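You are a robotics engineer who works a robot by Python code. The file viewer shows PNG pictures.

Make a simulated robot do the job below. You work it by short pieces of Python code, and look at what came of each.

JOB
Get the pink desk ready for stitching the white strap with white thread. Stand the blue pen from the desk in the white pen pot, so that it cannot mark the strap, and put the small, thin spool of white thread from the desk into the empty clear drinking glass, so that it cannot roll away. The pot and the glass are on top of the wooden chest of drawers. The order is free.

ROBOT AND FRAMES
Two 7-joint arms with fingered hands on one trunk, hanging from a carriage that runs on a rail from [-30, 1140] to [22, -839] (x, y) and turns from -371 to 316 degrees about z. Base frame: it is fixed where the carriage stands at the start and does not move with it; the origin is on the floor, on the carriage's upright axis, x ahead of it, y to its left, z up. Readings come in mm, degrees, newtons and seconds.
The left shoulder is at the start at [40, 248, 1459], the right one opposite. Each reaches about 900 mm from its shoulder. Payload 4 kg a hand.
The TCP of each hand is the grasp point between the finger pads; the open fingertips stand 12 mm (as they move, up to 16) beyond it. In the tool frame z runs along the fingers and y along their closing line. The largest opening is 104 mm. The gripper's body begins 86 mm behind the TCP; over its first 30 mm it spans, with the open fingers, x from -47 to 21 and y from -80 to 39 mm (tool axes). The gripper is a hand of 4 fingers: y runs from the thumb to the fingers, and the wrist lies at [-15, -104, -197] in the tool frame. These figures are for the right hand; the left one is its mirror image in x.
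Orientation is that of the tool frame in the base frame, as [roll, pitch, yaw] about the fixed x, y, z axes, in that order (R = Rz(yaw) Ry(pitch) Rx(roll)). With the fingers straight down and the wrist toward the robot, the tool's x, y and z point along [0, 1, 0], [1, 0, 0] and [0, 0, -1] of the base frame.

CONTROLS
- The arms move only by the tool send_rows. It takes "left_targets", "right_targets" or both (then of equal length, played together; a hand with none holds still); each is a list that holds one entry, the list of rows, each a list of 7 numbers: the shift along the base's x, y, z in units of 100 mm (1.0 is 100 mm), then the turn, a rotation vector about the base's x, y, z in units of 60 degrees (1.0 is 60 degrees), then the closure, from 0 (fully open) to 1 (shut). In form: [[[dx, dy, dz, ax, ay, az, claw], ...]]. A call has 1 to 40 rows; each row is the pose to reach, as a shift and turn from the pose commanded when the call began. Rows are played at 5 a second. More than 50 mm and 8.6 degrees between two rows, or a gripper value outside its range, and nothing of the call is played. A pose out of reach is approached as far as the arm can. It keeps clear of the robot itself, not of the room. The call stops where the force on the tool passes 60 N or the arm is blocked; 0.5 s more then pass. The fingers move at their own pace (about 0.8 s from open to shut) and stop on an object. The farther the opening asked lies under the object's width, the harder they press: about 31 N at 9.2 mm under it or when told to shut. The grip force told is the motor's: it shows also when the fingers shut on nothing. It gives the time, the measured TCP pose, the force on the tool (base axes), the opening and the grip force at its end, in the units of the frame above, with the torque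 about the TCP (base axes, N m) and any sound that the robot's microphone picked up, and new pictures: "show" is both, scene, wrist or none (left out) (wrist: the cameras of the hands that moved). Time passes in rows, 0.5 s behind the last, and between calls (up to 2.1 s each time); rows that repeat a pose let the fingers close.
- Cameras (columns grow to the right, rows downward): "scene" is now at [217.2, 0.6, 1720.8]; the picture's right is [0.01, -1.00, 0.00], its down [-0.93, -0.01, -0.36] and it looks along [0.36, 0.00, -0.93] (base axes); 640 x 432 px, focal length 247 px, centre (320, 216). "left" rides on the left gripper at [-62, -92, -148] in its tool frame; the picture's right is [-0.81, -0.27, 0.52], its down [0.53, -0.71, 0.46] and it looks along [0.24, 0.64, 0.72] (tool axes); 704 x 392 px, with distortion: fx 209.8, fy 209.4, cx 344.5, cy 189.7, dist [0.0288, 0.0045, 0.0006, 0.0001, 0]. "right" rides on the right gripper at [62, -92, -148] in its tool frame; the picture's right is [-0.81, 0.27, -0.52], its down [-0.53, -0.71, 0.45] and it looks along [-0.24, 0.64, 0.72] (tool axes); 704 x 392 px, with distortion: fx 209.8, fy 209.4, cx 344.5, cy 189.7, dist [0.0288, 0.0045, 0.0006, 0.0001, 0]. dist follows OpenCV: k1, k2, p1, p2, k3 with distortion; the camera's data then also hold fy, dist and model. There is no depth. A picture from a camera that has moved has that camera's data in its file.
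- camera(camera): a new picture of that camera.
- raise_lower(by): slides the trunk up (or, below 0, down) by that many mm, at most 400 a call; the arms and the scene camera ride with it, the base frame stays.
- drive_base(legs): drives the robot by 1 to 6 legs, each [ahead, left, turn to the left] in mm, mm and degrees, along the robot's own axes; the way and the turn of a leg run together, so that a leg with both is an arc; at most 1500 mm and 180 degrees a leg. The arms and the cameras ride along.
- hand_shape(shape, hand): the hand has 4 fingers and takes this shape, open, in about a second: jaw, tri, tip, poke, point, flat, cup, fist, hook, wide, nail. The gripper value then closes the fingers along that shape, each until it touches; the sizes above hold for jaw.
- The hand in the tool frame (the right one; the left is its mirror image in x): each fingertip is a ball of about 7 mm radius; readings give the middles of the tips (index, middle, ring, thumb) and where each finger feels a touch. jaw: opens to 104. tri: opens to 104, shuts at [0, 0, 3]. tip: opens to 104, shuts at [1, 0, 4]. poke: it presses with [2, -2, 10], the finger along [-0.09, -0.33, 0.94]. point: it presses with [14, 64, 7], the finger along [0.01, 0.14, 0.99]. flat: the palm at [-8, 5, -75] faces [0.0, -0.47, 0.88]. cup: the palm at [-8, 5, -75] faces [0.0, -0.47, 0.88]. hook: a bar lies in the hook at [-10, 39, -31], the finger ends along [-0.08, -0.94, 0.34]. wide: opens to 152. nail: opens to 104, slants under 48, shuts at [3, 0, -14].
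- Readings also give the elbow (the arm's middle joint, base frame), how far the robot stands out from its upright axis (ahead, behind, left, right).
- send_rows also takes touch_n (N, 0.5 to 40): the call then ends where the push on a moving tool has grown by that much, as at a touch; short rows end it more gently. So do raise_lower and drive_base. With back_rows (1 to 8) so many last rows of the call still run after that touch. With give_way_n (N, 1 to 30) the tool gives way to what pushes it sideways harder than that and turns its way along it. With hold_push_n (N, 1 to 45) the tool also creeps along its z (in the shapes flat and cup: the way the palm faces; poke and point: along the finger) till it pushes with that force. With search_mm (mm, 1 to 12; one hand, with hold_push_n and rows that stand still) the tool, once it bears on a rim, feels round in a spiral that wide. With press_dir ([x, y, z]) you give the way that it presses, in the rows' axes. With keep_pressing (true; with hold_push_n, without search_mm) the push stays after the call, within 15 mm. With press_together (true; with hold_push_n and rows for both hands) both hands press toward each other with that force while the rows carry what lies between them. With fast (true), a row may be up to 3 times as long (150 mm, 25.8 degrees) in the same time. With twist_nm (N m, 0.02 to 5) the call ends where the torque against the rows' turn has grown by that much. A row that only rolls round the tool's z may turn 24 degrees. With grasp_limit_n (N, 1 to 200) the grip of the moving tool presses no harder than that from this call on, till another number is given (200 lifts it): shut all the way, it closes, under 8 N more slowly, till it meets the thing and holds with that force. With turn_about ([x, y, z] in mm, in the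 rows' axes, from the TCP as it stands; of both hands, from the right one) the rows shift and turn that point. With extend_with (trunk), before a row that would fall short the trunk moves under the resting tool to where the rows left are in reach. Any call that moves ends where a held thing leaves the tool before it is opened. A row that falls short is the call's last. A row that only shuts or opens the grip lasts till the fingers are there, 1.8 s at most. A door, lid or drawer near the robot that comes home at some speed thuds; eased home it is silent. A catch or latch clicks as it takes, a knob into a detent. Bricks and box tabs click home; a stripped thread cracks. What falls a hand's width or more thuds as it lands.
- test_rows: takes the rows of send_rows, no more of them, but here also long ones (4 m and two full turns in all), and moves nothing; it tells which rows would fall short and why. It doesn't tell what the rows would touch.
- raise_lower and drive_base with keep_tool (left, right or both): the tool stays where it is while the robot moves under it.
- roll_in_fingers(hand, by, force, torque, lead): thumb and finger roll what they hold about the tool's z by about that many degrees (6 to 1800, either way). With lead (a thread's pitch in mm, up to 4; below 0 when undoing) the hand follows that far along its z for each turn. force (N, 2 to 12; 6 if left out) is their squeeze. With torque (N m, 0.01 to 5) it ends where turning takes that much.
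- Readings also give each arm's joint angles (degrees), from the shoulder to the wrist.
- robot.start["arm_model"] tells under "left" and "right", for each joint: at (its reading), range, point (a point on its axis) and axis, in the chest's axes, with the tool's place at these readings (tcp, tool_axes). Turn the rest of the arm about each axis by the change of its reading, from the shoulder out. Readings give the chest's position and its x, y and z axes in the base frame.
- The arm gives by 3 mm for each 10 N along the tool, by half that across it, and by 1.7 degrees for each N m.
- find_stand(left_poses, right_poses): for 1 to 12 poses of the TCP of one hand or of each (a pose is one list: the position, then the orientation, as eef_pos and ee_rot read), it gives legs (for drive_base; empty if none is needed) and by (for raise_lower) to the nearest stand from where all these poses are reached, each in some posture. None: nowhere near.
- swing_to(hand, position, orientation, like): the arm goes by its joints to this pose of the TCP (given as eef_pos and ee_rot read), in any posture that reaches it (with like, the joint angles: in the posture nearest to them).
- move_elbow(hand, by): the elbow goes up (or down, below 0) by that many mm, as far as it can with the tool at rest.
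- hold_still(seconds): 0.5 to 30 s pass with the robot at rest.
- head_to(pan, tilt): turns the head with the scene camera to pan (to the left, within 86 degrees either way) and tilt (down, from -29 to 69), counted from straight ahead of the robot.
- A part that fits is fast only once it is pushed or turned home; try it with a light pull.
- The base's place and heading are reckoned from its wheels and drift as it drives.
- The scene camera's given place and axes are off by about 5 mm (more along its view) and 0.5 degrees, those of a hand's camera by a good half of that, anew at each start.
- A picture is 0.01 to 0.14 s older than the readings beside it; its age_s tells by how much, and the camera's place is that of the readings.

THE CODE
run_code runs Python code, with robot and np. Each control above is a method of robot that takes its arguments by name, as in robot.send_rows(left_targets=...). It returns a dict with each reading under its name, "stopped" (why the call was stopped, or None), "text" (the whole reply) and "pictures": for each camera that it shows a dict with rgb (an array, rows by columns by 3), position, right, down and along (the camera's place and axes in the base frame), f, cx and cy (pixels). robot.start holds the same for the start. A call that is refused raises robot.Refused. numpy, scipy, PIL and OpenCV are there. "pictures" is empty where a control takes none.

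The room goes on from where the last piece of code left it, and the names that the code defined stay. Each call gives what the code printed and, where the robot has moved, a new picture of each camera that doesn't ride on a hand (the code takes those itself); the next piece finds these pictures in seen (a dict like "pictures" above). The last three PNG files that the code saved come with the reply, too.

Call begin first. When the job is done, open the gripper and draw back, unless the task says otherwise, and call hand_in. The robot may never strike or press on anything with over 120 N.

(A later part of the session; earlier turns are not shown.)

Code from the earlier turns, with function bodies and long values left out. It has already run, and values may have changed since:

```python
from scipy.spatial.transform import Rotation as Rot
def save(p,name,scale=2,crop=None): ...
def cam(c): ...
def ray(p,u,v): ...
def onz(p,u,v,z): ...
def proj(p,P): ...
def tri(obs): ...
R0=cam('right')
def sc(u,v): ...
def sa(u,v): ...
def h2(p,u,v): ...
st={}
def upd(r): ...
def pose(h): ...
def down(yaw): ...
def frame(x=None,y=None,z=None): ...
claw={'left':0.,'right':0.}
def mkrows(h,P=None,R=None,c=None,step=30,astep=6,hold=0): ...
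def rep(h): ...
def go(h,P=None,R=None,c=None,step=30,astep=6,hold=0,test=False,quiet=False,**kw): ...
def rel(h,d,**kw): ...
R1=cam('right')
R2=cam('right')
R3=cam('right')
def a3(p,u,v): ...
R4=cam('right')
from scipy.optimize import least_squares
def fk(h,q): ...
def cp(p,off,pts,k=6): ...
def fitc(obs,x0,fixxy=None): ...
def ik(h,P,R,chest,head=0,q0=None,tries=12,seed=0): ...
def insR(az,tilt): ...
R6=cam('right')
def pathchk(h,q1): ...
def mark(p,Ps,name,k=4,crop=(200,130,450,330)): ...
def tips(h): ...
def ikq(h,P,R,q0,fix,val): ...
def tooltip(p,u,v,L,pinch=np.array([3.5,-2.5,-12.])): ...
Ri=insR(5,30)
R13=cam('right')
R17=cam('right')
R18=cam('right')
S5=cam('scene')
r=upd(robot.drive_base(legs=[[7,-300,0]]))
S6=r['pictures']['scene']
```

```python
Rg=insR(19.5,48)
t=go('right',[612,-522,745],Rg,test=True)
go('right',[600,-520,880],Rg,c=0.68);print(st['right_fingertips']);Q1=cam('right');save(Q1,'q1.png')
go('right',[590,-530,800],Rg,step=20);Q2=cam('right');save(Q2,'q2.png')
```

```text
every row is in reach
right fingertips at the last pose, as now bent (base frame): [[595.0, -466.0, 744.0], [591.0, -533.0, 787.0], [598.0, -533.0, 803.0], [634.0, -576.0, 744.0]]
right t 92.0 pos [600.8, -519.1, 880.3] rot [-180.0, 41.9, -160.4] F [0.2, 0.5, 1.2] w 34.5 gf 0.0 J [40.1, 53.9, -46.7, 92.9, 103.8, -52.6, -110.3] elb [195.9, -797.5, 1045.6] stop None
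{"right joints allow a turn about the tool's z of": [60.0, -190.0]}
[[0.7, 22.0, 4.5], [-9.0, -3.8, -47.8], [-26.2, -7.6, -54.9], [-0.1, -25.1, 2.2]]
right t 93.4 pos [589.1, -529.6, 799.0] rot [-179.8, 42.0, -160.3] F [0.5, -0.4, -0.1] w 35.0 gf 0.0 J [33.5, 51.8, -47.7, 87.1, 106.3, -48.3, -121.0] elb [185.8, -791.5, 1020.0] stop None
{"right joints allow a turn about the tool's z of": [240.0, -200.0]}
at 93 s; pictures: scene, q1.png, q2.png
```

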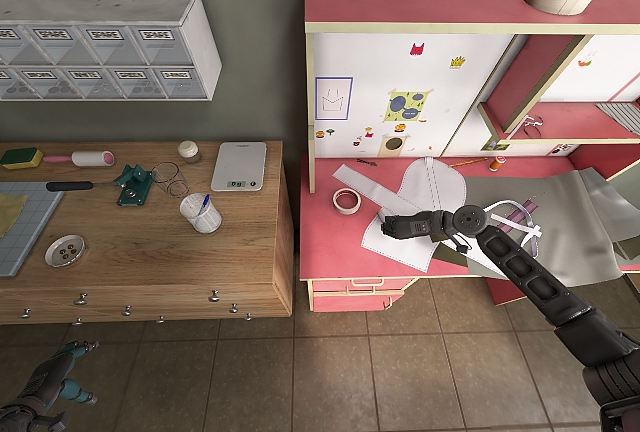

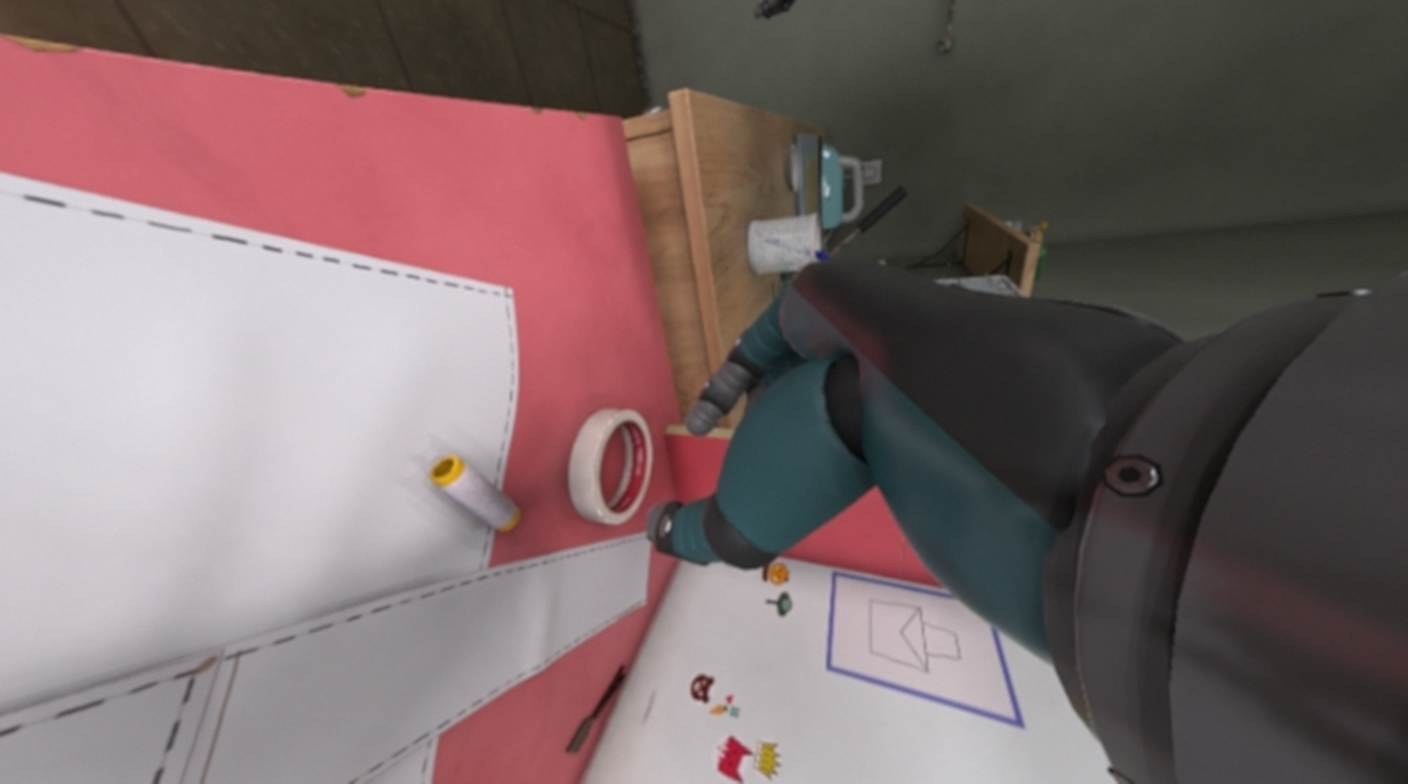

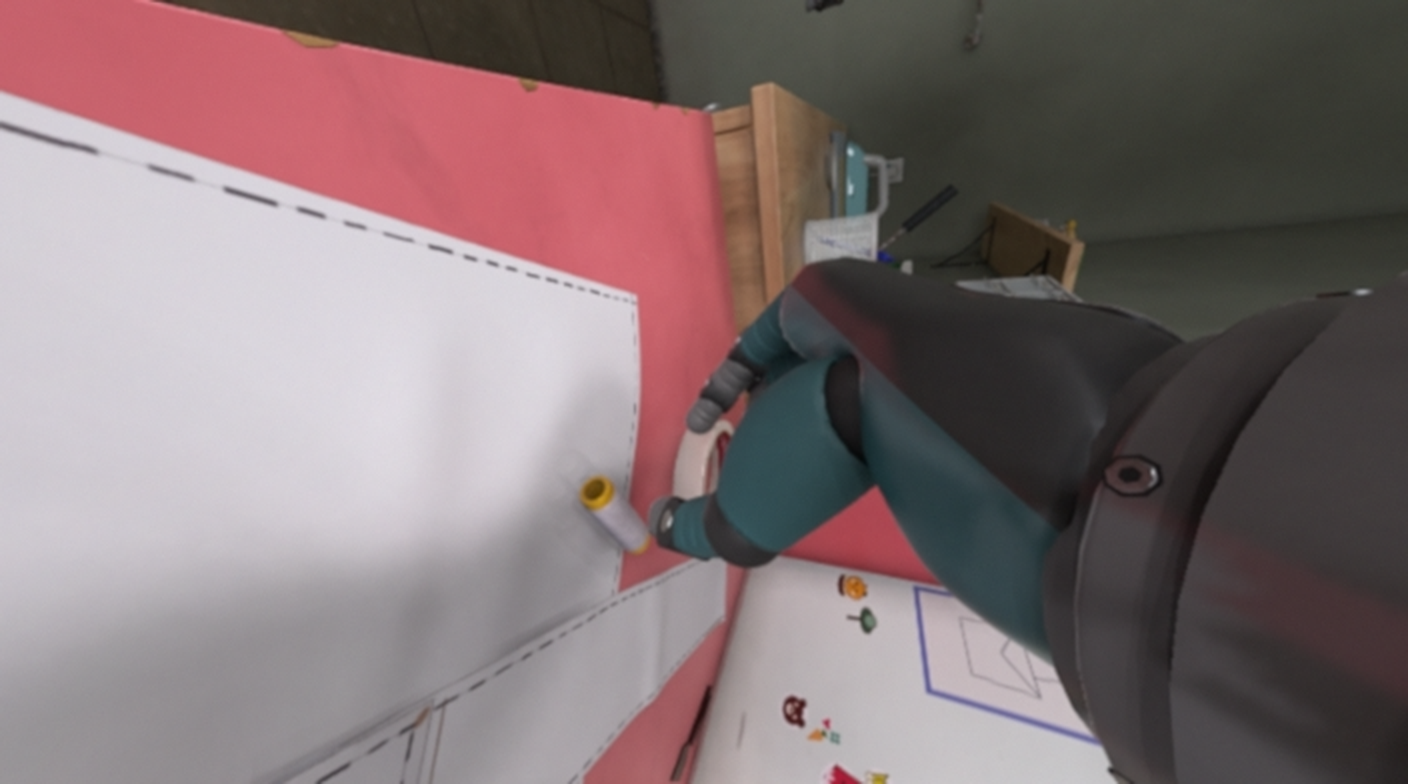

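```python
print(tri([h2(Q1,444,471),h2(Q2,595,492)]),tri([h2(Q1,510,520),h2(Q2,640,543)]),tri([h2(Q1,512,289),h2(Q2,637,295)]))
# self calibration of right camera: correction in camera frame
def corr(p,x):
    B=np.c_[p['right'],p['down'],p['along']];B2=B@Rot.from_rotvec(np.radians(x[3:6])).as_matrix()
    q=dict(p);q['position']=np.array(p['position'])+B@x[:3];q['right'],q['down'],q['along']=B2.T;return q
tracks=[[h2(R2,214,451),h2(R3,428,407),h2(R1,625,350),h2(R4,692,661),h2(R6,454,451)],
 [h2(R2,311,494),h2(R3,521,459),h2(R1,652,386),h2(R6,523,491),h2(R4,713,710)],
 [h2(R2,421,541),h2(R3,624,514),h2(R1,692,434),h2(R6,601,531)],
 [h2(R3,92,730),h2(R1,513,406),h2(R0,468,492)],
 [h2(R2,531,463),h2(R3,696,436),h2(R0,638,487),h2(R4,794,734),h2(R6,660,467),h2(Q1,512,289),h2(Q2,637,295)],
 [h2(R2,769,595),h2(R3,923,581),h2(R1,875,584),h2(R6,851,579)],
 [h2(R2,467,145),h2(R3,585,105),h2(R1,737,234),h2(R6,575,186),h2(Q1,647,533),h2(R0,655,330)],
 [h2(R2,527,131),h2(R3,636,96),h2(R6,617,168),h2(Q1,645,603),h2(Q2,724,619),h2(R13,334,619)],
 [h2(R0,392,463),h2(R1,403,337),h2(R4,507,752),h2(Q1,688,88),h2(Q2,773,83)],
 [h2(R2,593,63),h2(R3,708,23),h2(R6,681,110),h2(R1,826,203),h2(Q1,702,688),h2(Q2,795,711),h2(R0,726,302)],
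 [h2(R0,741,252),h2(R1,863,115),h2(Q1,827,669),h2(Q2,927,693),h2(R13,544,780)],
 ]
X0=[tri(t)[0] for t in tracks]
def f(x):
    res=list(x[:3]/3)+list(x[3:6]/.4)
    for i,t in enumerate(tracks):
        X=x[6+3*i:9+3*i]
        for p,u,v in t: res+=list((proj(corr(p,x),X)-[u,v])/1.0)
    return np.array(res)
x0=np.r_[np.zeros(6),np.ravel(X0)]
rr=least_squares(f,x0,loss='soft_l1');print(np.std(f(x0)),np.std(rr.fun),rr.x[:6]);print(rr.x[6:].reshape(-1,3))
CX=rr.x[:6]
C=lambda p:corr(p,CX)
print(tri([h2(C(Q1),444,471),h2(C(Q2),595,492),h2(C(R2),654,389),h2(C(R4),873,708)]),tri([h2(C(Q1),510,520),h2(C(Q2),640,543),h2(C(R2),632,330),h2(C(R4),866,648)]))
```

```text
(array([ 606.96, -537.74,  750.97]), [0.3, 0.3]) (array([ 659.43, -517.29,  753.49]), [0.9, 0.9]) (array([ 535.25, -447.62,  744.1 ]), [0.0, 0.0])
3.57993879369853 3.71020791413159 [ 2.09  1.36  2.67 -0.07 -0.19 -0.4 ]
[[ 528.71 -304.03  749.53]
 [ 508.98 -343.75  752.08]
 [ 486.72 -394.13  752.99]
 [ 430.82 -253.44  739.81]
 [ 538.23 -445.6   743.68]
 [ 453.58 -630.6   747.44]
 [ 827.89 -360.35  740.82]
 [ 882.02 -402.8   744.82]
 [ 411.02 -183.68  783.77]
 [ 916.14 -445.72  818.26]
 [ 913.48 -399.88  923.48]]
(array([ 609.43, -536.24,  752.27]), [0.5, 0.4, 1.9, 1.7]) (array([ 662.2 , -515.08,  754.07]), [0.2, 1.3, 1.8, 2.0])
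at 93 s; pictures: none, as the robot has not moved
```

```python
sn=np.array([608.5,-537.3,751.5]);sf=np.array([660.5,-516.5,752.5]);sax=(sf-sn)/np.linalg.norm(sf-sn)
Rg=insR(21.5,48)
GP=sn+sax*12
TG=GP-Rg.apply([0.3,-1.5,3.5]);print(GP,TG)
go('right',TG+[0,0,40],Rg,step=15)
go('right',TG+[0,0,14],Rg,step=8,hold=1)
Q3=cam('right');mark(C(Q3),[sn,sf,GP]+[tips('right')[i] for i in(0,3)],'r.png',8,(270,170,420,310));print(tips('right'))
```

```text
[ 619.64 -532.84  751.71] [ 617.12 -532.23  754.52]
right t 94.3 pos [617.9, -531.9, 795.4] rot [-180.0, 42.0, -158.6] F [0.7, -0.1, 0.3] w 35.0 gf 0.1 J [37.2, 46.7, -47.3, 78.1, 107.2, -53.5, -125.9] elb [208.0, -769.6, 1014.1] stop None
{"right joints allow a turn about the tool's z of": [280.0, -190.0]}
right t 95.7 pos [618.3, -533.1, 770.1] rot [-179.8, 42.0, -158.6] F [0.5, 0.1, 0.1] w 35.0 gf 0.1 J [36.4, 44.8, -48.4, 74.3, 108.3, -52.4, -130.0] elb [209.1, -765.1, 1008.1] stop None
{"right joints allow a turn about the tool's z of": [220.0, -200.0]}
[array([ 612.17, -509.74,  767.41]), array([ 596.57, -545.52,  811.2 ]), array([ 603.35, -545.73,  827.59]), array([ 629.48, -555.47,  768.2 ])]
at 96 s; pictures: scene, r.png
```

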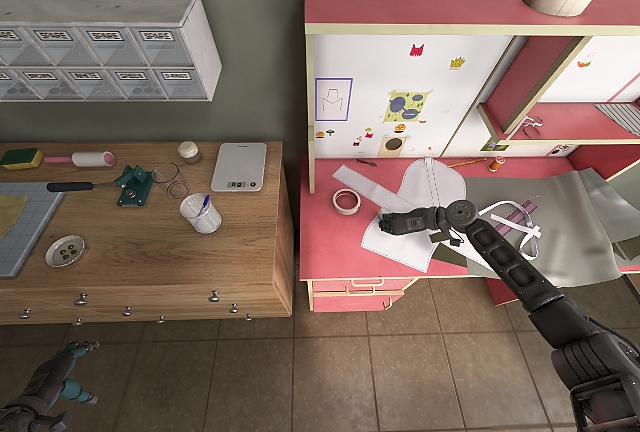

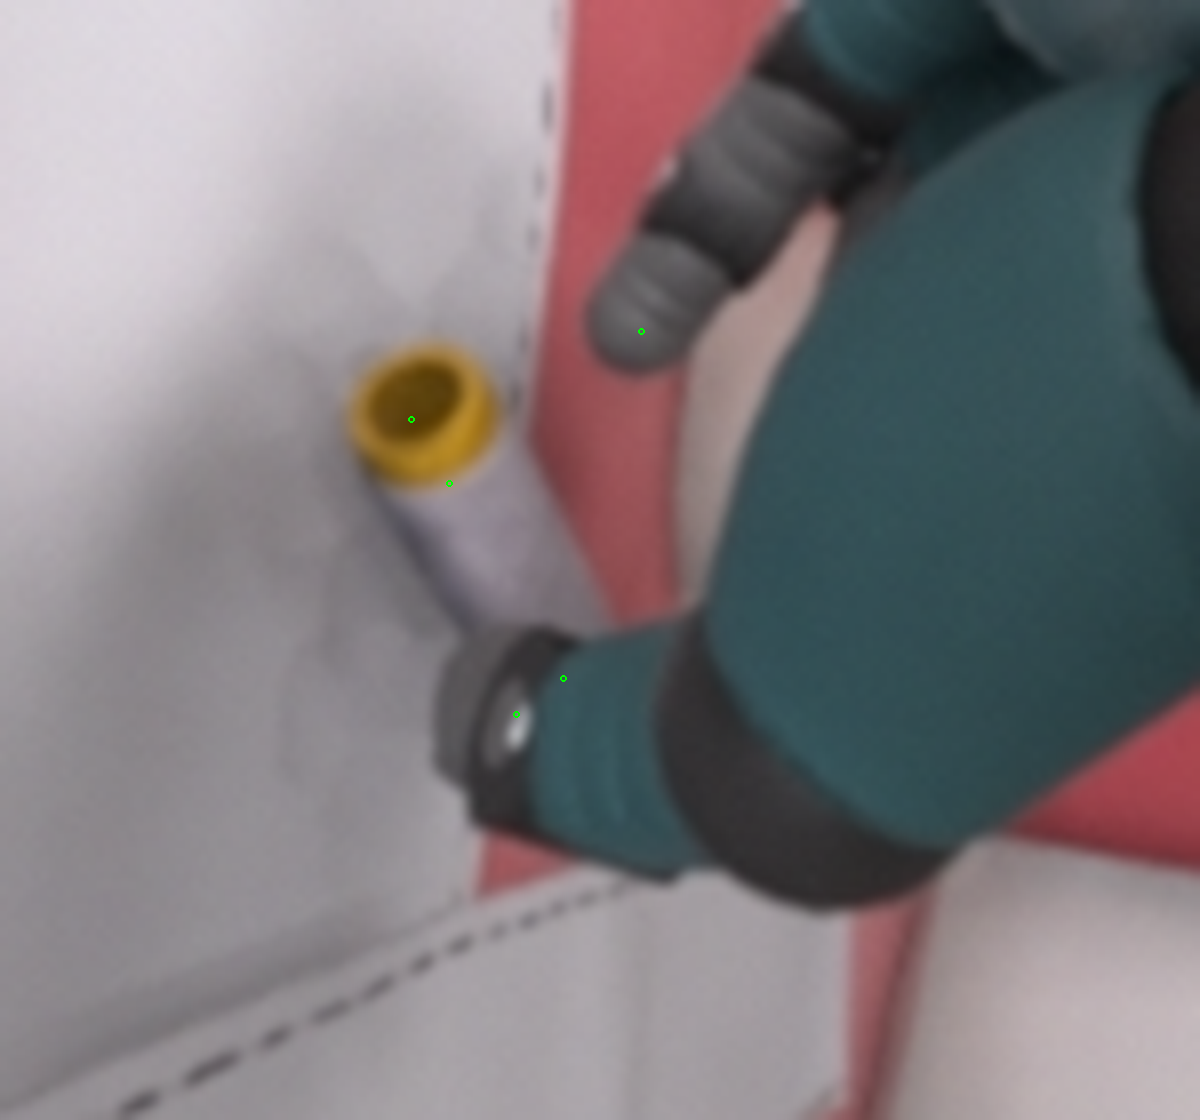

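```python
r=go('right',TG+[0,0,-6],Rg,step=1.5,touch_n=2)
Q4=cam('right');mark(C(Q4),[sn,sf,GP]+[tips('right')[i] for i in(0,3)],'r.png',8,(270,170,420,310));print(tips('right'))
```

```text
right t 99.2 pos [616.7, -531.8, 750.5] rot [-179.8, 42.0, -158.6] F [0.5, -0.1, 2.0] w 34.9 gf 0.0 J [35.5, 43.1, -48.1, 71.7, 108.3, -52.2, -132.4] elb [212.1, -756.1, 998.6] stop stopped in row 15 (right hand): the force on the tool changed by as much as was asked; the commanded pose now lies on the row's line, as far along as the tool got
{'right_touch': [[3.5, 25.5, 12.2], None, None, None], "right joints allow a turn about the tool's z of": [200.0, -200.0], 'stopped in row 15 (right hand)': "the force on the tool changed by as much as was asked; the commanded pose now lies on the row's line, as far along as the tool got"}
[array([ 610.57, -508.44,  747.81]), array([ 594.97, -544.22,  791.6 ]), array([ 601.75, -544.43,  807.99]), array([ 627.88, -554.17,  748.6 ])]
at 99 s; pictures: scene, r.png
```

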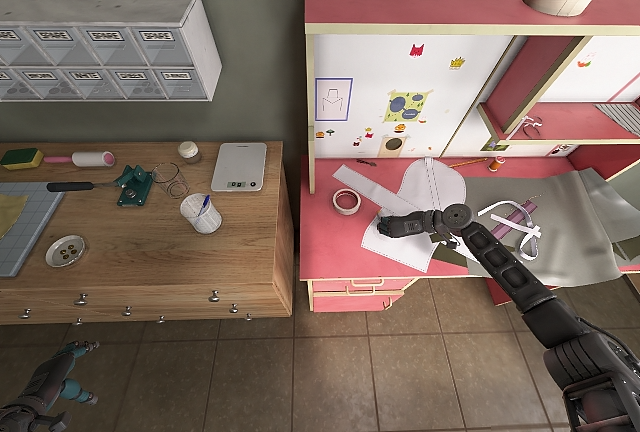

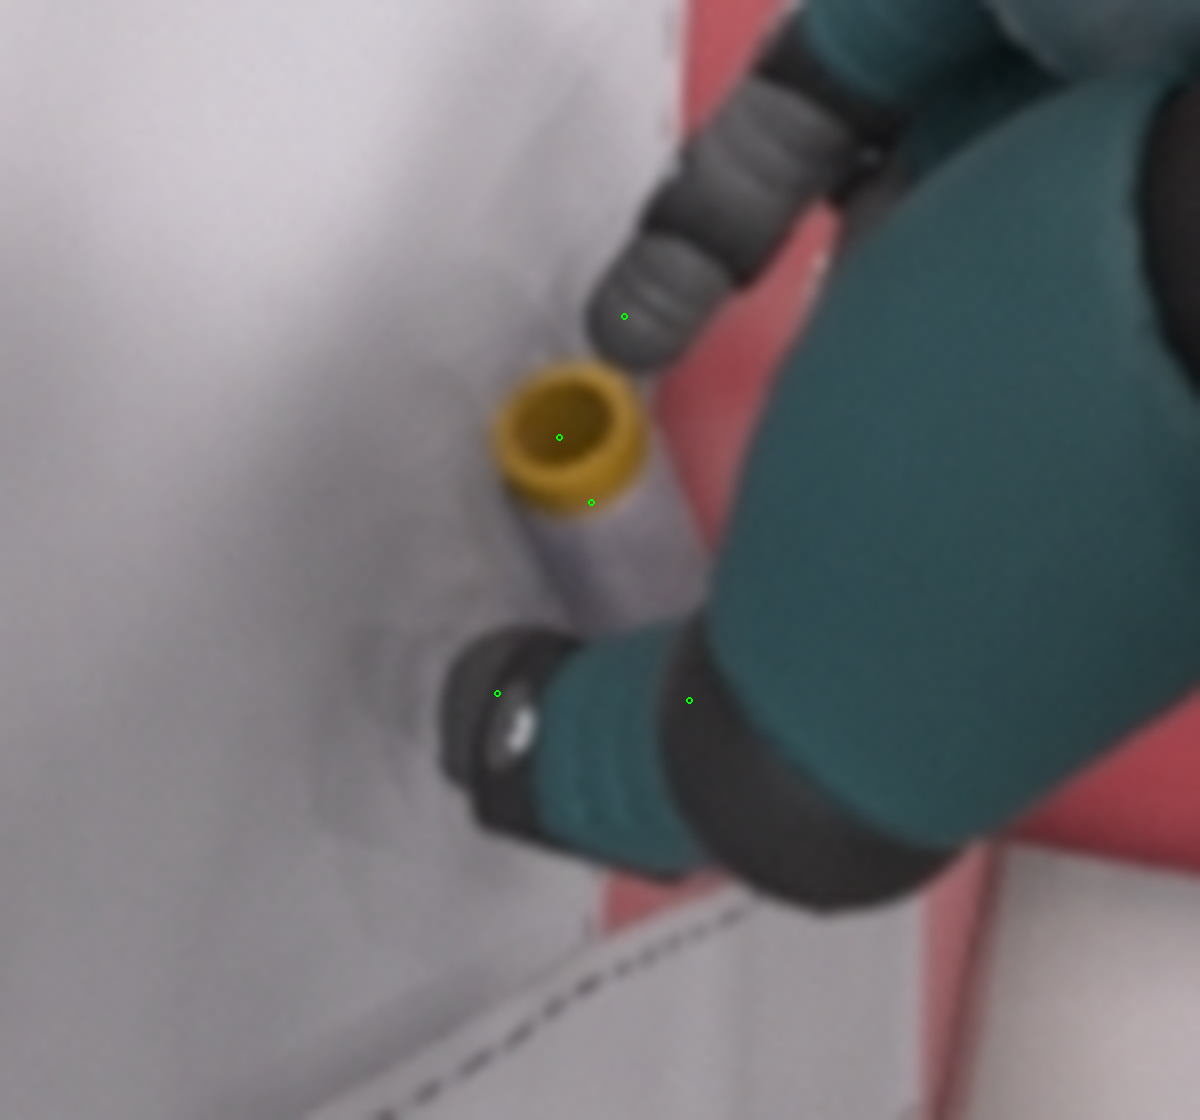

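```python
r=rel('right',[1.5,0.3,1.5],hold=1)
r=go('right',c=1.0,hold=5,grasp_limit_n=6);print(st['right_fingertips'])
Q5=cam('right');mark(C(Q5),[sn,sf,GP]+[tips('right')[i] for i in(0,3)],'r.png',8,(270,170,420,310));print(tips('right'))
```

```text
right t 99.9 pos [617.3, -530.7, 752.7] rot [179.6, 42.1, -158.6] F [-0.3, -0.2, 0.5] w 34.9 gf 0.1 J [35.7, 42.8, -47.9, 71.2, 108.7, -52.9, -132.8] elb [209.6, -752.6, 998.0] stop None
{"right joints allow a turn about the tool's z of": [200.0, -200.0]}
right t 102.4 pos [617.5, -530.7, 752.8] rot [179.6, 42.1, -158.6] F [0.4, -0.2, 0.7] w 10.9 gf 5.9 J [35.7, 42.8, -47.9, 71.2, 108.7, -52.9, -132.8] elb [209.6, -752.6, 998.0] stop None
{'left_mean force': [0.11, -0.01, -0.07], 'right_mean force': [0.03, 0.07, 0.13], 'right_touch': [[-0.2, 7.3, 3.6], None, None, [1.6, -10.1, 2.7]], "right joints allow a turn about the tool's z of": [200.0, -200.0]}
[[0.9, 11.8, 3.6], [-8.3, -3.7, -57.9], [-25.4, -5.4, -64.9], [0.0, -15.8, 2.4]]
[array([ 614.76, -519.07,  749.59]), array([ 588.61, -546.43,  801.3 ]), array([ 596.7 , -545.14,  817.95]), array([ 624.83, -544.78,  750.94])]
at 102 s; pictures: scene, r.png
```

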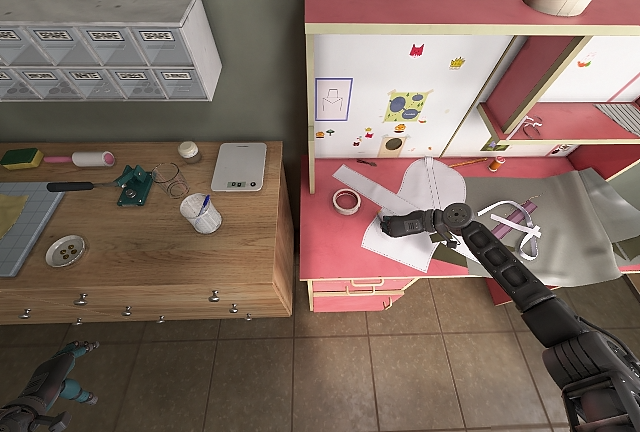

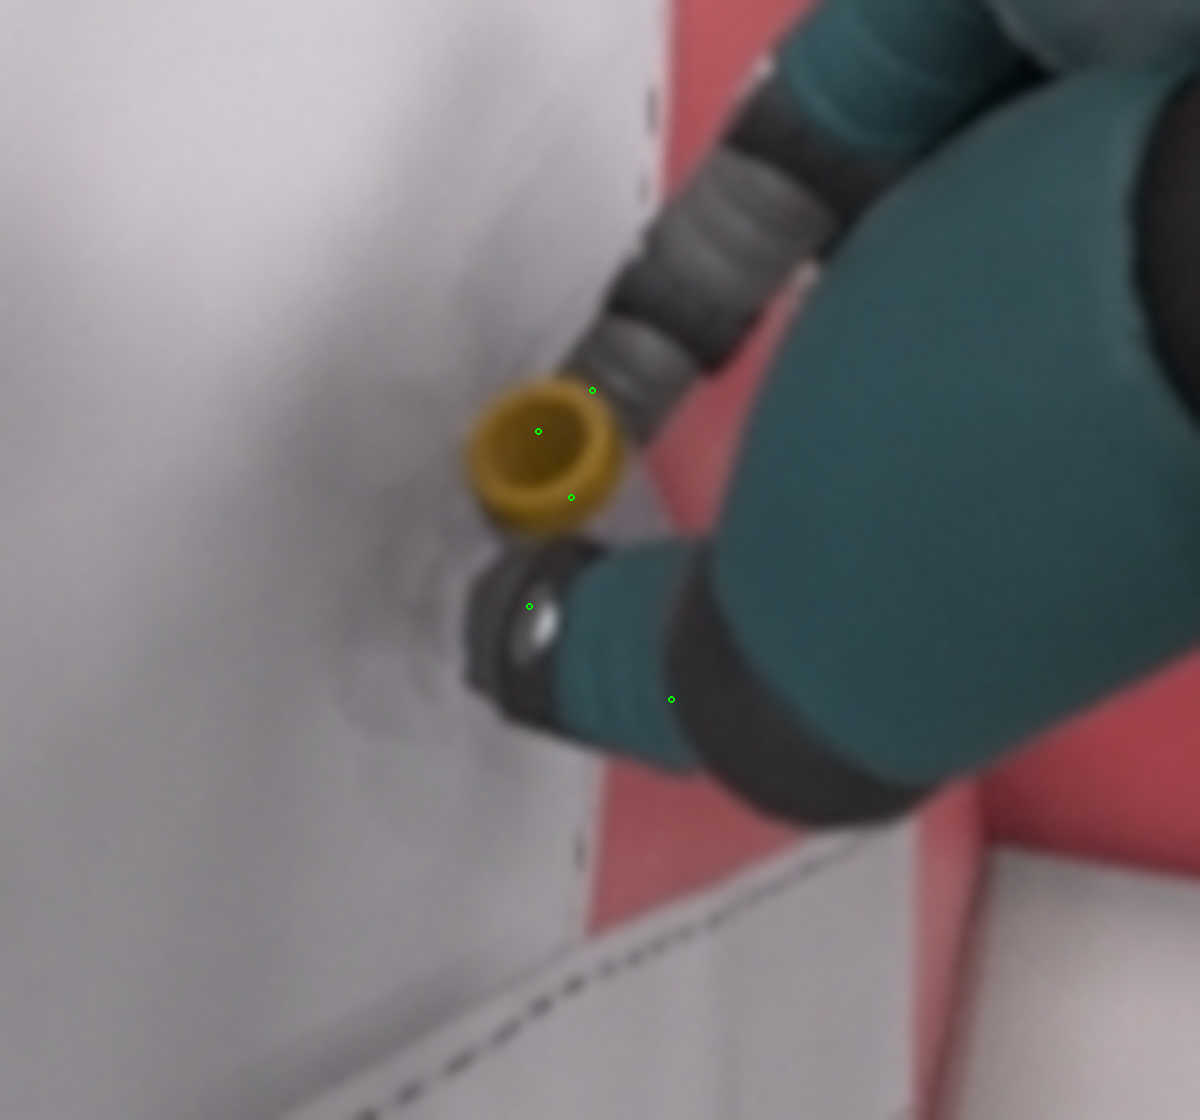

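```python
r=rel('right',[0,0,25],step=5,hold=1)
Q6=cam('right');save(Q6,'r1.png',6,(250,150,420,330))
r=rel('right',[0,0,45],step=9,hold=1)
Q7=cam('right');save(Q7,'r2.png',2)
```

```text
right t 103.9 pos [618.5, -531.5, 778.1] rot [179.8, 42.1, -158.6] F [0.3, -0.2, -0.7] w 10.8 gf 5.8 J [36.5, 44.8, -47.4, 74.9, 107.9, -53.5, -129.2] elb [211.4, -760.9, 1006.8] stop None
{'right_touch': [[0.6, 6.7, 4.1], None, None, [1.3, -9.7, 3.4]], "right joints allow a turn about the tool's z of": [240.0, -200.0]}
right t 105.3 pos [618.7, -530.9, 822.6] rot [179.8, 42.1, -158.6] F [-0.6, -0.2, -0.1] w 10.8 gf 6.0 J [38.4, 47.9, -46.4, 80.6, 106.7, -54.9, -123.0] elb [208.8, -776.4, 1024.0] stop None
{'right_touch': [[0.0, 7.2, 4.3], None, None, [0.8, -10.9, 3.1]], "right joints allow a turn about the tool's z of": [280.0, -190.0]}
at 105 s; pictures: scene, r1.png, r2.png
```

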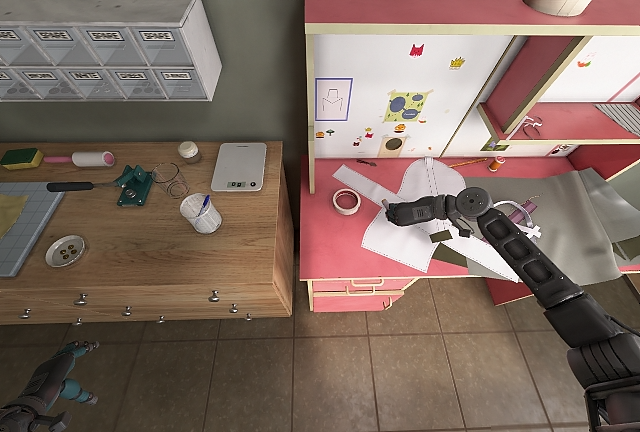

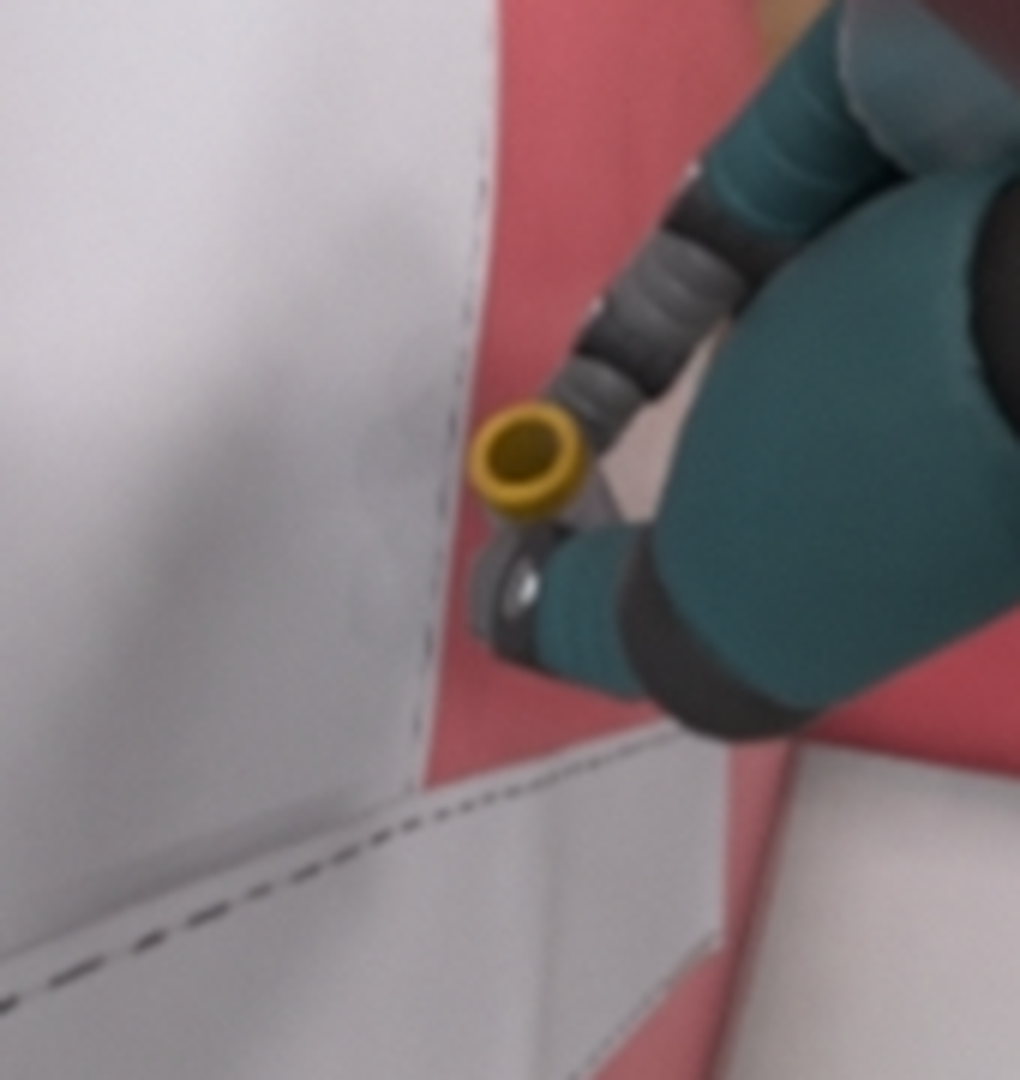

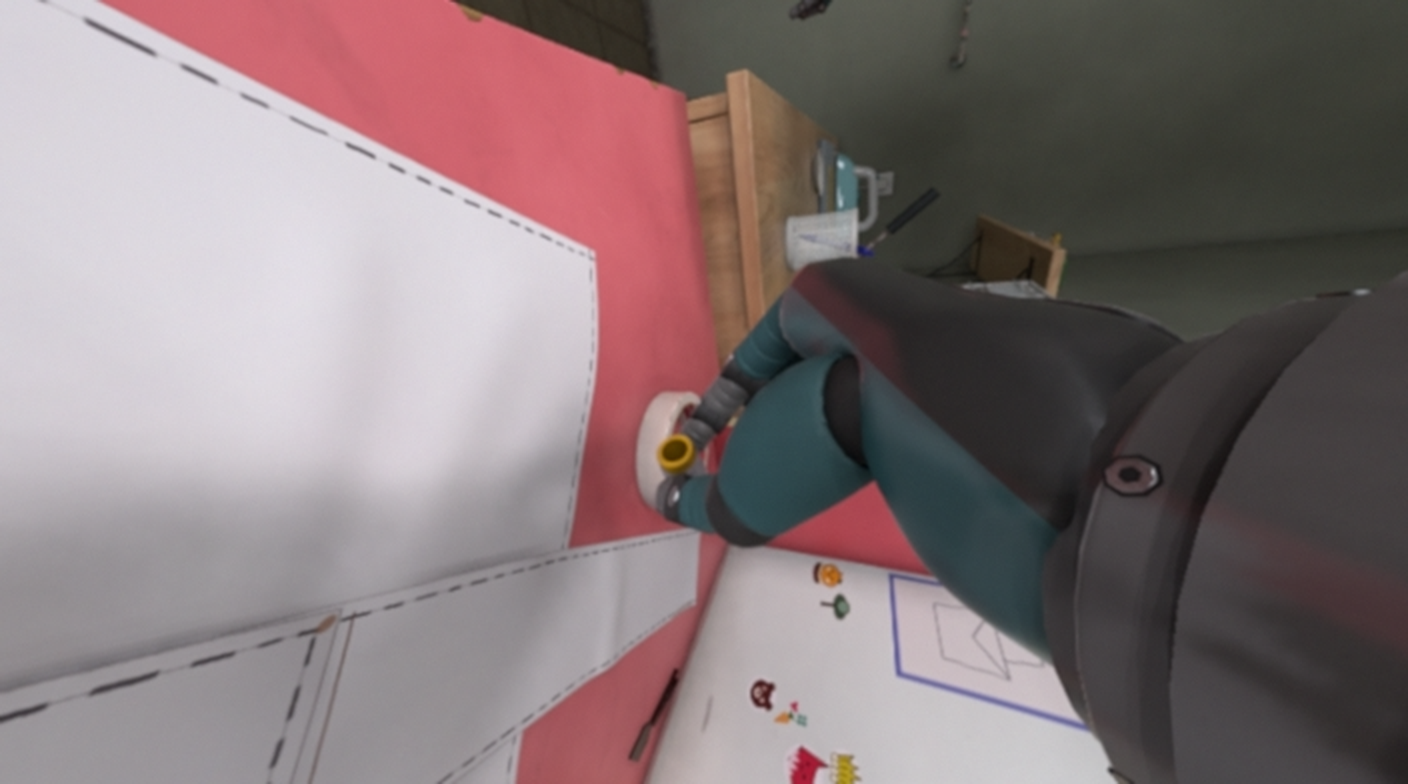

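```python
go('right',[600,-480,950],insR(15,40),step=15)
go('right',[590,-400,1100],insR(5,25),step=20)
S7=cam('scene');P,R=pose('right');u,v=proj(S7,P);print(u,v)
grid=[P+R.apply([0,y,z]) for y in(-60,-40,-20,0,20,40,60) for z in(-60,-40,-20,0,20)]
mark(S7,grid,'s.png',8,(int(u)-60,int(v)-50,int(u)+80,int(v)+80))
```

```text
right t 107.6 pos [598.6, -480.2, 950.1] rot [179.8, 49.9, -164.9] F [0.3, -0.2, 0.8] w 10.8 gf 5.7 J [42.5, 57.2, -47.2, 105.1, 96.0, -43.0, -97.0] elb [193.8, -808.5, 1064.4] stop None
{'right_touch': [[-0.3, 6.4, 4.0], None, None, [1.3, -9.4, 3.2]], "right joints allow a turn about the tool's z of": [40.0, -200.0]}
right t 109.9 pos [591.4, -400.0, 1101.1] rot [179.7, 65.1, -175.2] F [0.5, 0.8, 0.7] w 10.8 gf 6.5 J [51.3, 50.5, -45.3, 122.0, 56.2, -44.5, -55.3] elb [237.7, -784.4, 1069.2] stop None
{'right_touch': [[-0.5, 7.4, 3.7], None, None, [0.7, -9.7, 2.5]], "right joints allow a turn about the tool's z of": [80.0, -220.0]}
369.6050812494617 152.71744974964042
at 110 s; pictures: scene, s.png
```

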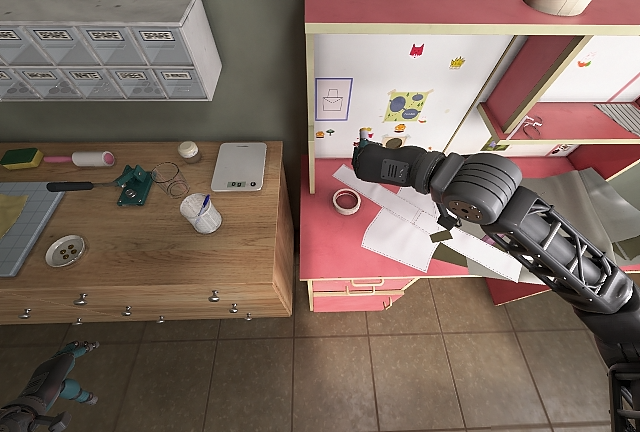

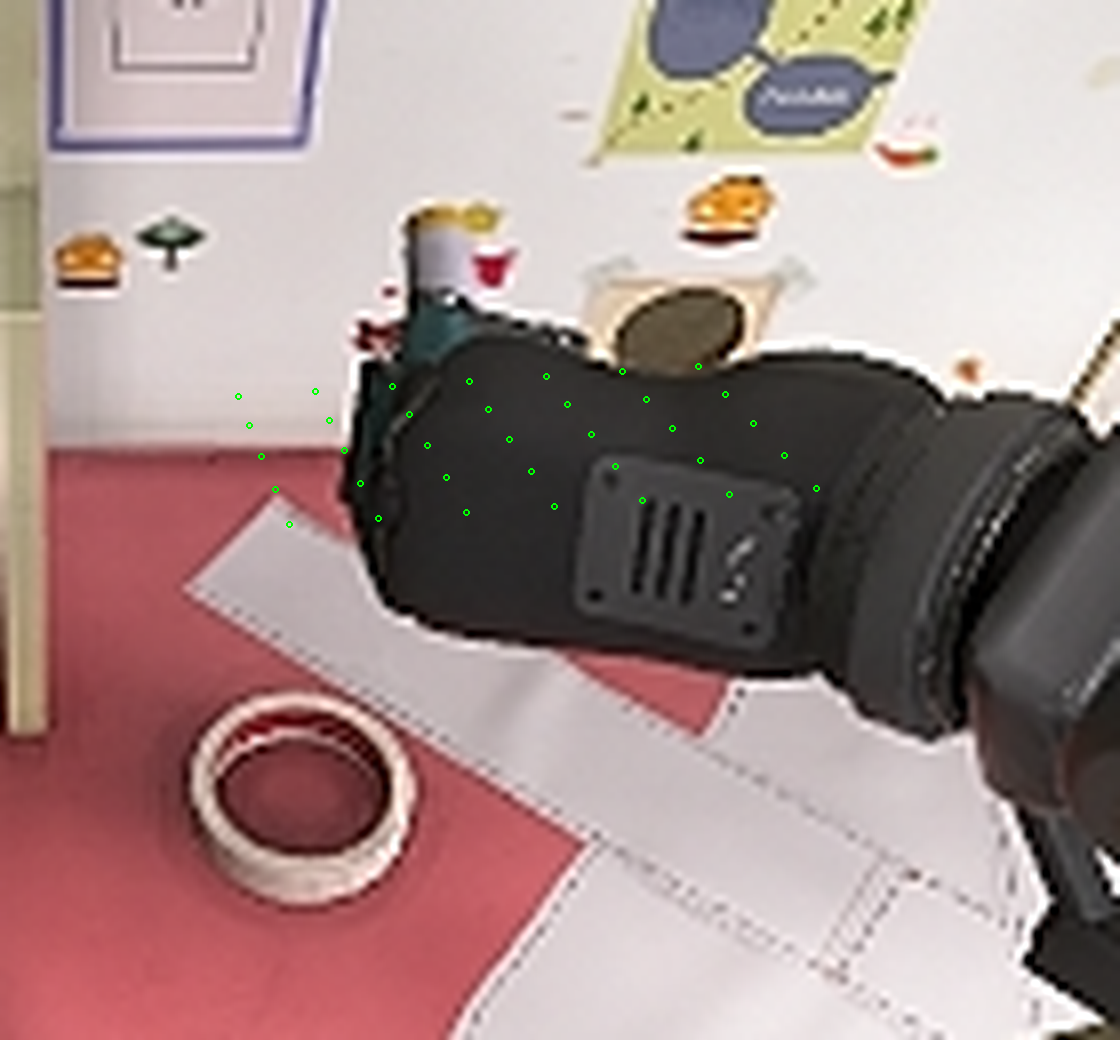

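```python
def relR(yaw,t):  # fingers down, ring side lowered by t
    return down(yaw)*Rot.from_euler('y',t,degrees=True)
sd=np.array([-0.74,0,0.67])
print(relR(120,15).apply(sd))
for cy in (230,330):
  for yaw in (105,125):
    print(cy,yaw,ik('right',[722,162,860],relR(yaw,15),[-6,cy,1191],q0=[40,50,-45,90,50,-60,20],tries=2))
go('right',[590,-540,1010],relR(120,0),test=True)
```

```text
[ 0.27 -0.47 -0.84]
230 105 [(array([ 64.,  18., -64.,  55.,  62., -50.,  21.]), 41, array([ 326.,  -92., 1066.])), (array([ 71.,  20., -79.,  55.,  73., -44.,  25.]), 43, array([ 334., -101., 1096.]))]
230 125 [(array([ 67.,  11., -59.,  38.,  80., -55., -17.]), 34, array([ 338.,  -55., 1080.])), (array([  81.,   14., -101.,   38.,  -58.,   43.,  160.]), 12, array([ 352.,  -65., 1134.]))]
330 105 [(array([ 60.,  27., -56.,  58.,  67., -52.,  10.]), 50, array([ 304.,  -42., 1057.])), (array([ 101.,   19., -146.,   58.,  -19.,   20.,  166.]), 1, array([ 345.,   -9., 1226.]))]
330 125 [(array([ 64.,  19., -51.,  40.,  81., -61., -26.]), 38, array([ 326.,   -2., 1073.])), (array([ 78.,  23., -93.,  40., -60.,  48., 151.]), 21, array([ 337.,  -19., 1126.]))]
every row is in reach
right fingertips at the last pose, as now bent (base frame): [[599.0, -534.0, 1005.0], [592.0, -548.0, 1067.0], [599.0, -564.0, 1075.0], [576.0, -549.0, 1006.0]]
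at 110 s; pictures: scene
```

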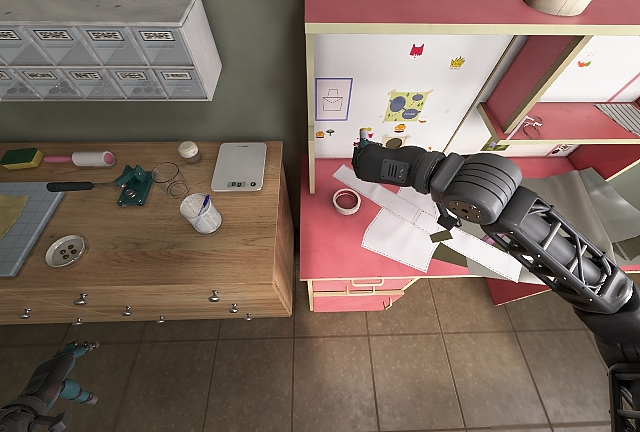

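```python
r=go('right',[570,-560,1020],relR(105,0),step=15,astep=5)
if st.get('right_touch') and st['right_grip_width']>8:
    r=upd(robot.drive_base(legs=[[-14,560,0]]));rep('right');rep('left');print(st['robot x, y, heading'],st['chest position'],r.get('right_touch'))
    S8=r['pictures']['scene'];save(S8,'s.png',2.5);Q8=cam('right');save(Q8,'r.png')
```

```text
right t 114.2 pos [568.8, -561.9, 1017.6] rot [-179.6, -0.2, 105.0] F [-1.4, 0.4, 0.3] w 11.7 gf 5.6 J [43.3, 48.9, -27.8, 111.9, 53.7, -86.5, 22.3] elb [222.3, -783.2, 1048.2] stop None
{'right_touch': [[-0.1, 6.9, 3.7], None, None, [-0.2, -9.9, 3.1]], "right joints allow a turn about the tool's z of": [150.0, -180.0]}
right t 118.0 pos [554.7, -5.9, 1017.9] rot [-179.7, -0.1, 105.2] F [-0.4, 0.2, -1.0] w 11.8 gf 5.6 J [43.4, 48.9, -27.9, 112.0, 53.6, -86.5, 22.2] elb [209.1, -225.0, 1045.0] stop None
left t 118.0 pos [193.4, 775.8, 771.1] rot [-179.9, 0.1, 114.9] F [-1.2, 0.1, -0.6] w 103.5 gf 0.0 J [29.8, 116.9, -101.2, 131.3, -29.8, -32.1, 135.0] elb [-33.2, 807.5, 1297.1] stop None
[-6.9, 255.1, 0.1] [-7.2, 255.3, 1192.5] [[1.3, 7.0, 4.6], None, None, [0.3, -8.9, 3.7]]
at 118 s; pictures: scene, s.png, r.png
```

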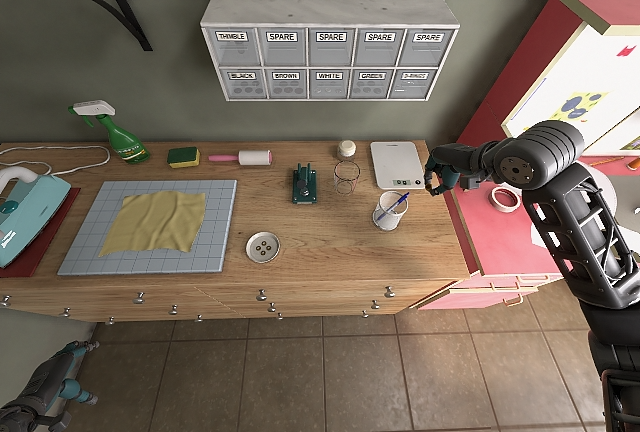

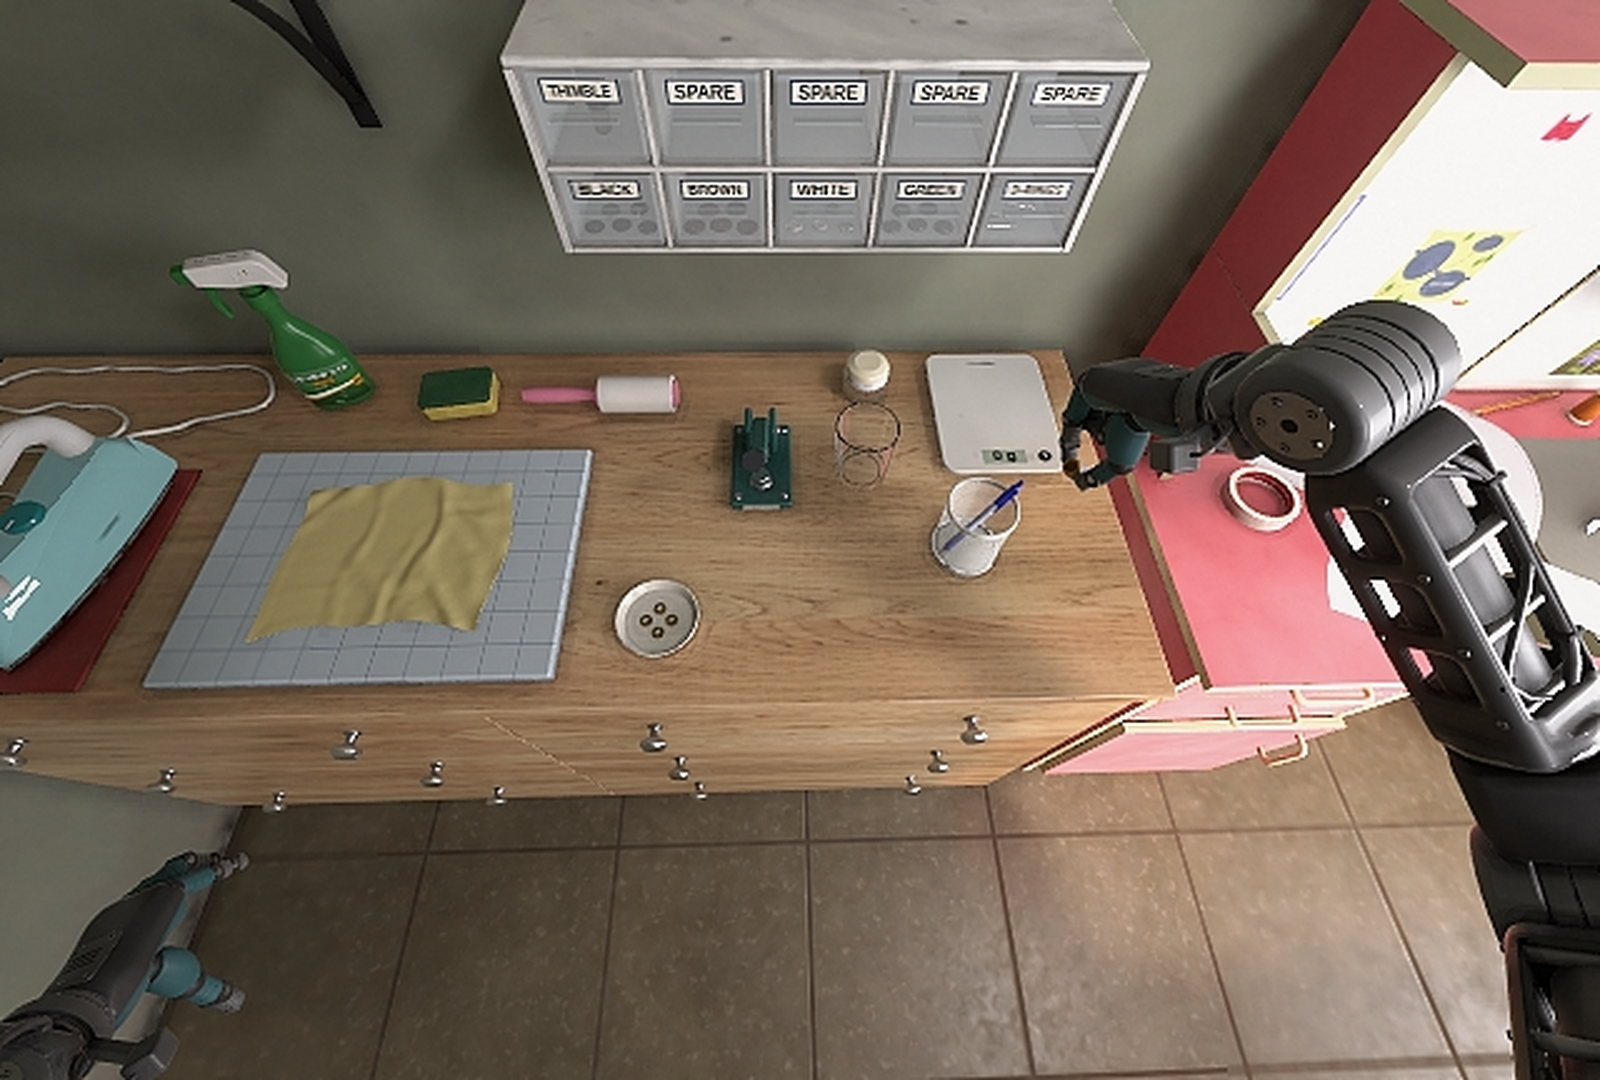

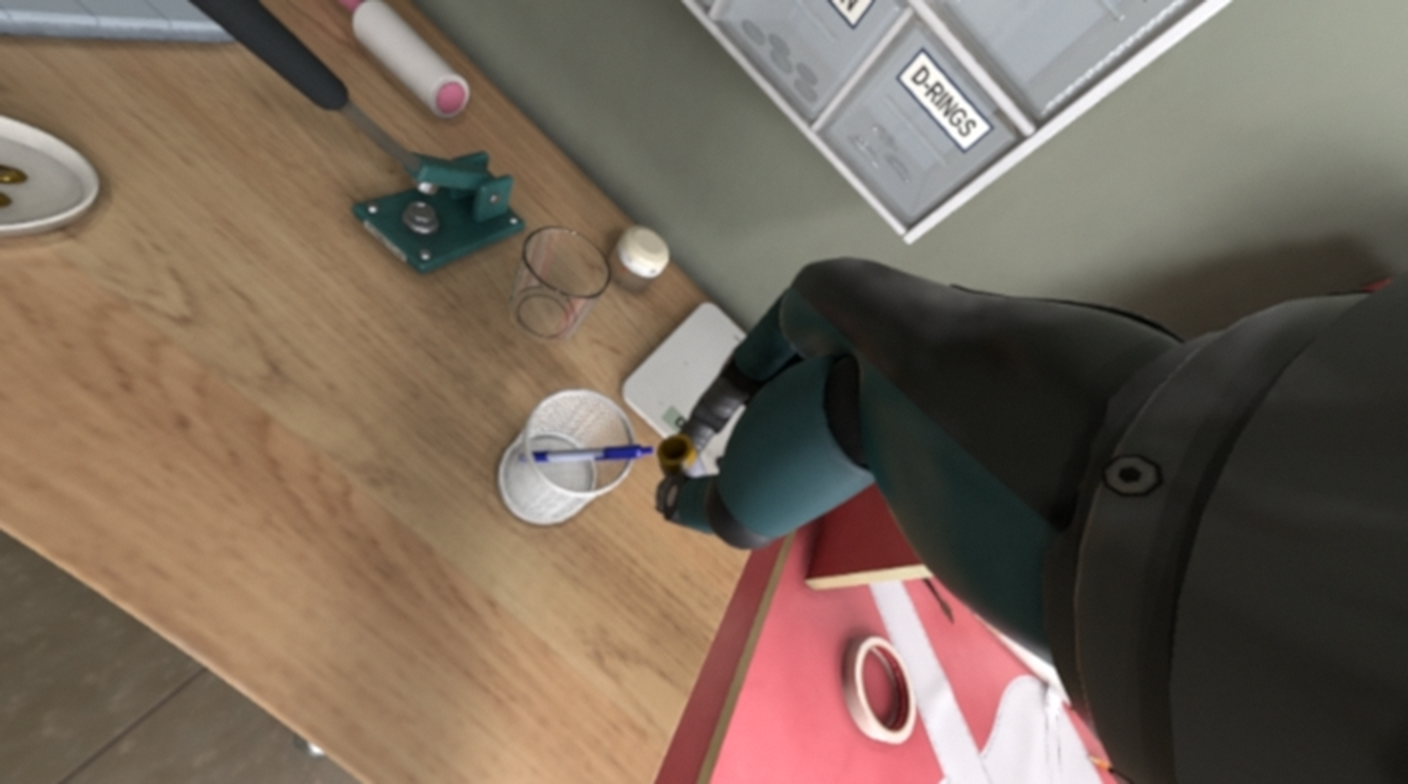

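```python
Rr=relR(105,12)
r=go('right',[670,70,975],Rr,step=15,hold=1);Q9=cam('right');save(Q9,'r1.png',6,(200,90,400,290))
r=go('right',[705,135,940],Rr,step=12,hold=1);Q10=cam('right');save(Q10,'r2.png',6,(220,130,420,330))
save(Q8,'r0.png',8,(240,100,330,180))
```

```text
right t 120.5 pos [670.1, 73.3, 974.1] rot [179.7, -11.8, 105.1] F [-0.4, -0.2, 0.4] w 11.9 gf 6.0 J [52.5, 29.4, -33.8, 82.1, 51.2, -75.8, 16.1] elb [283.4, -134.1, 1036.0] stop None
{'right_touch': [[0.8, 6.9, 3.2], None, None, [1.1, -9.7, 3.1]], "right joints allow a turn about the tool's z of": [120.0, -80.0]}
right t 122.3 pos [705.7, 133.9, 941.5] rot [-179.8, -11.9, 105.0] F [-0.9, 0.0, 0.3] w 11.5 gf 6.1 J [56.2, 19.3, -38.1, 69.5, 46.2, -70.4, 16.1] elb [310.5, -81.8, 1038.3] stop None
{'right_touch': [[1.1, 7.2, 3.8], None, None, [1.9, -10.3, 2.9]], "right joints allow a turn about the tool's z of": [90.0, -60.0]}
at 122 s; pictures: scene, r1.png, r2.png, r0.png
```

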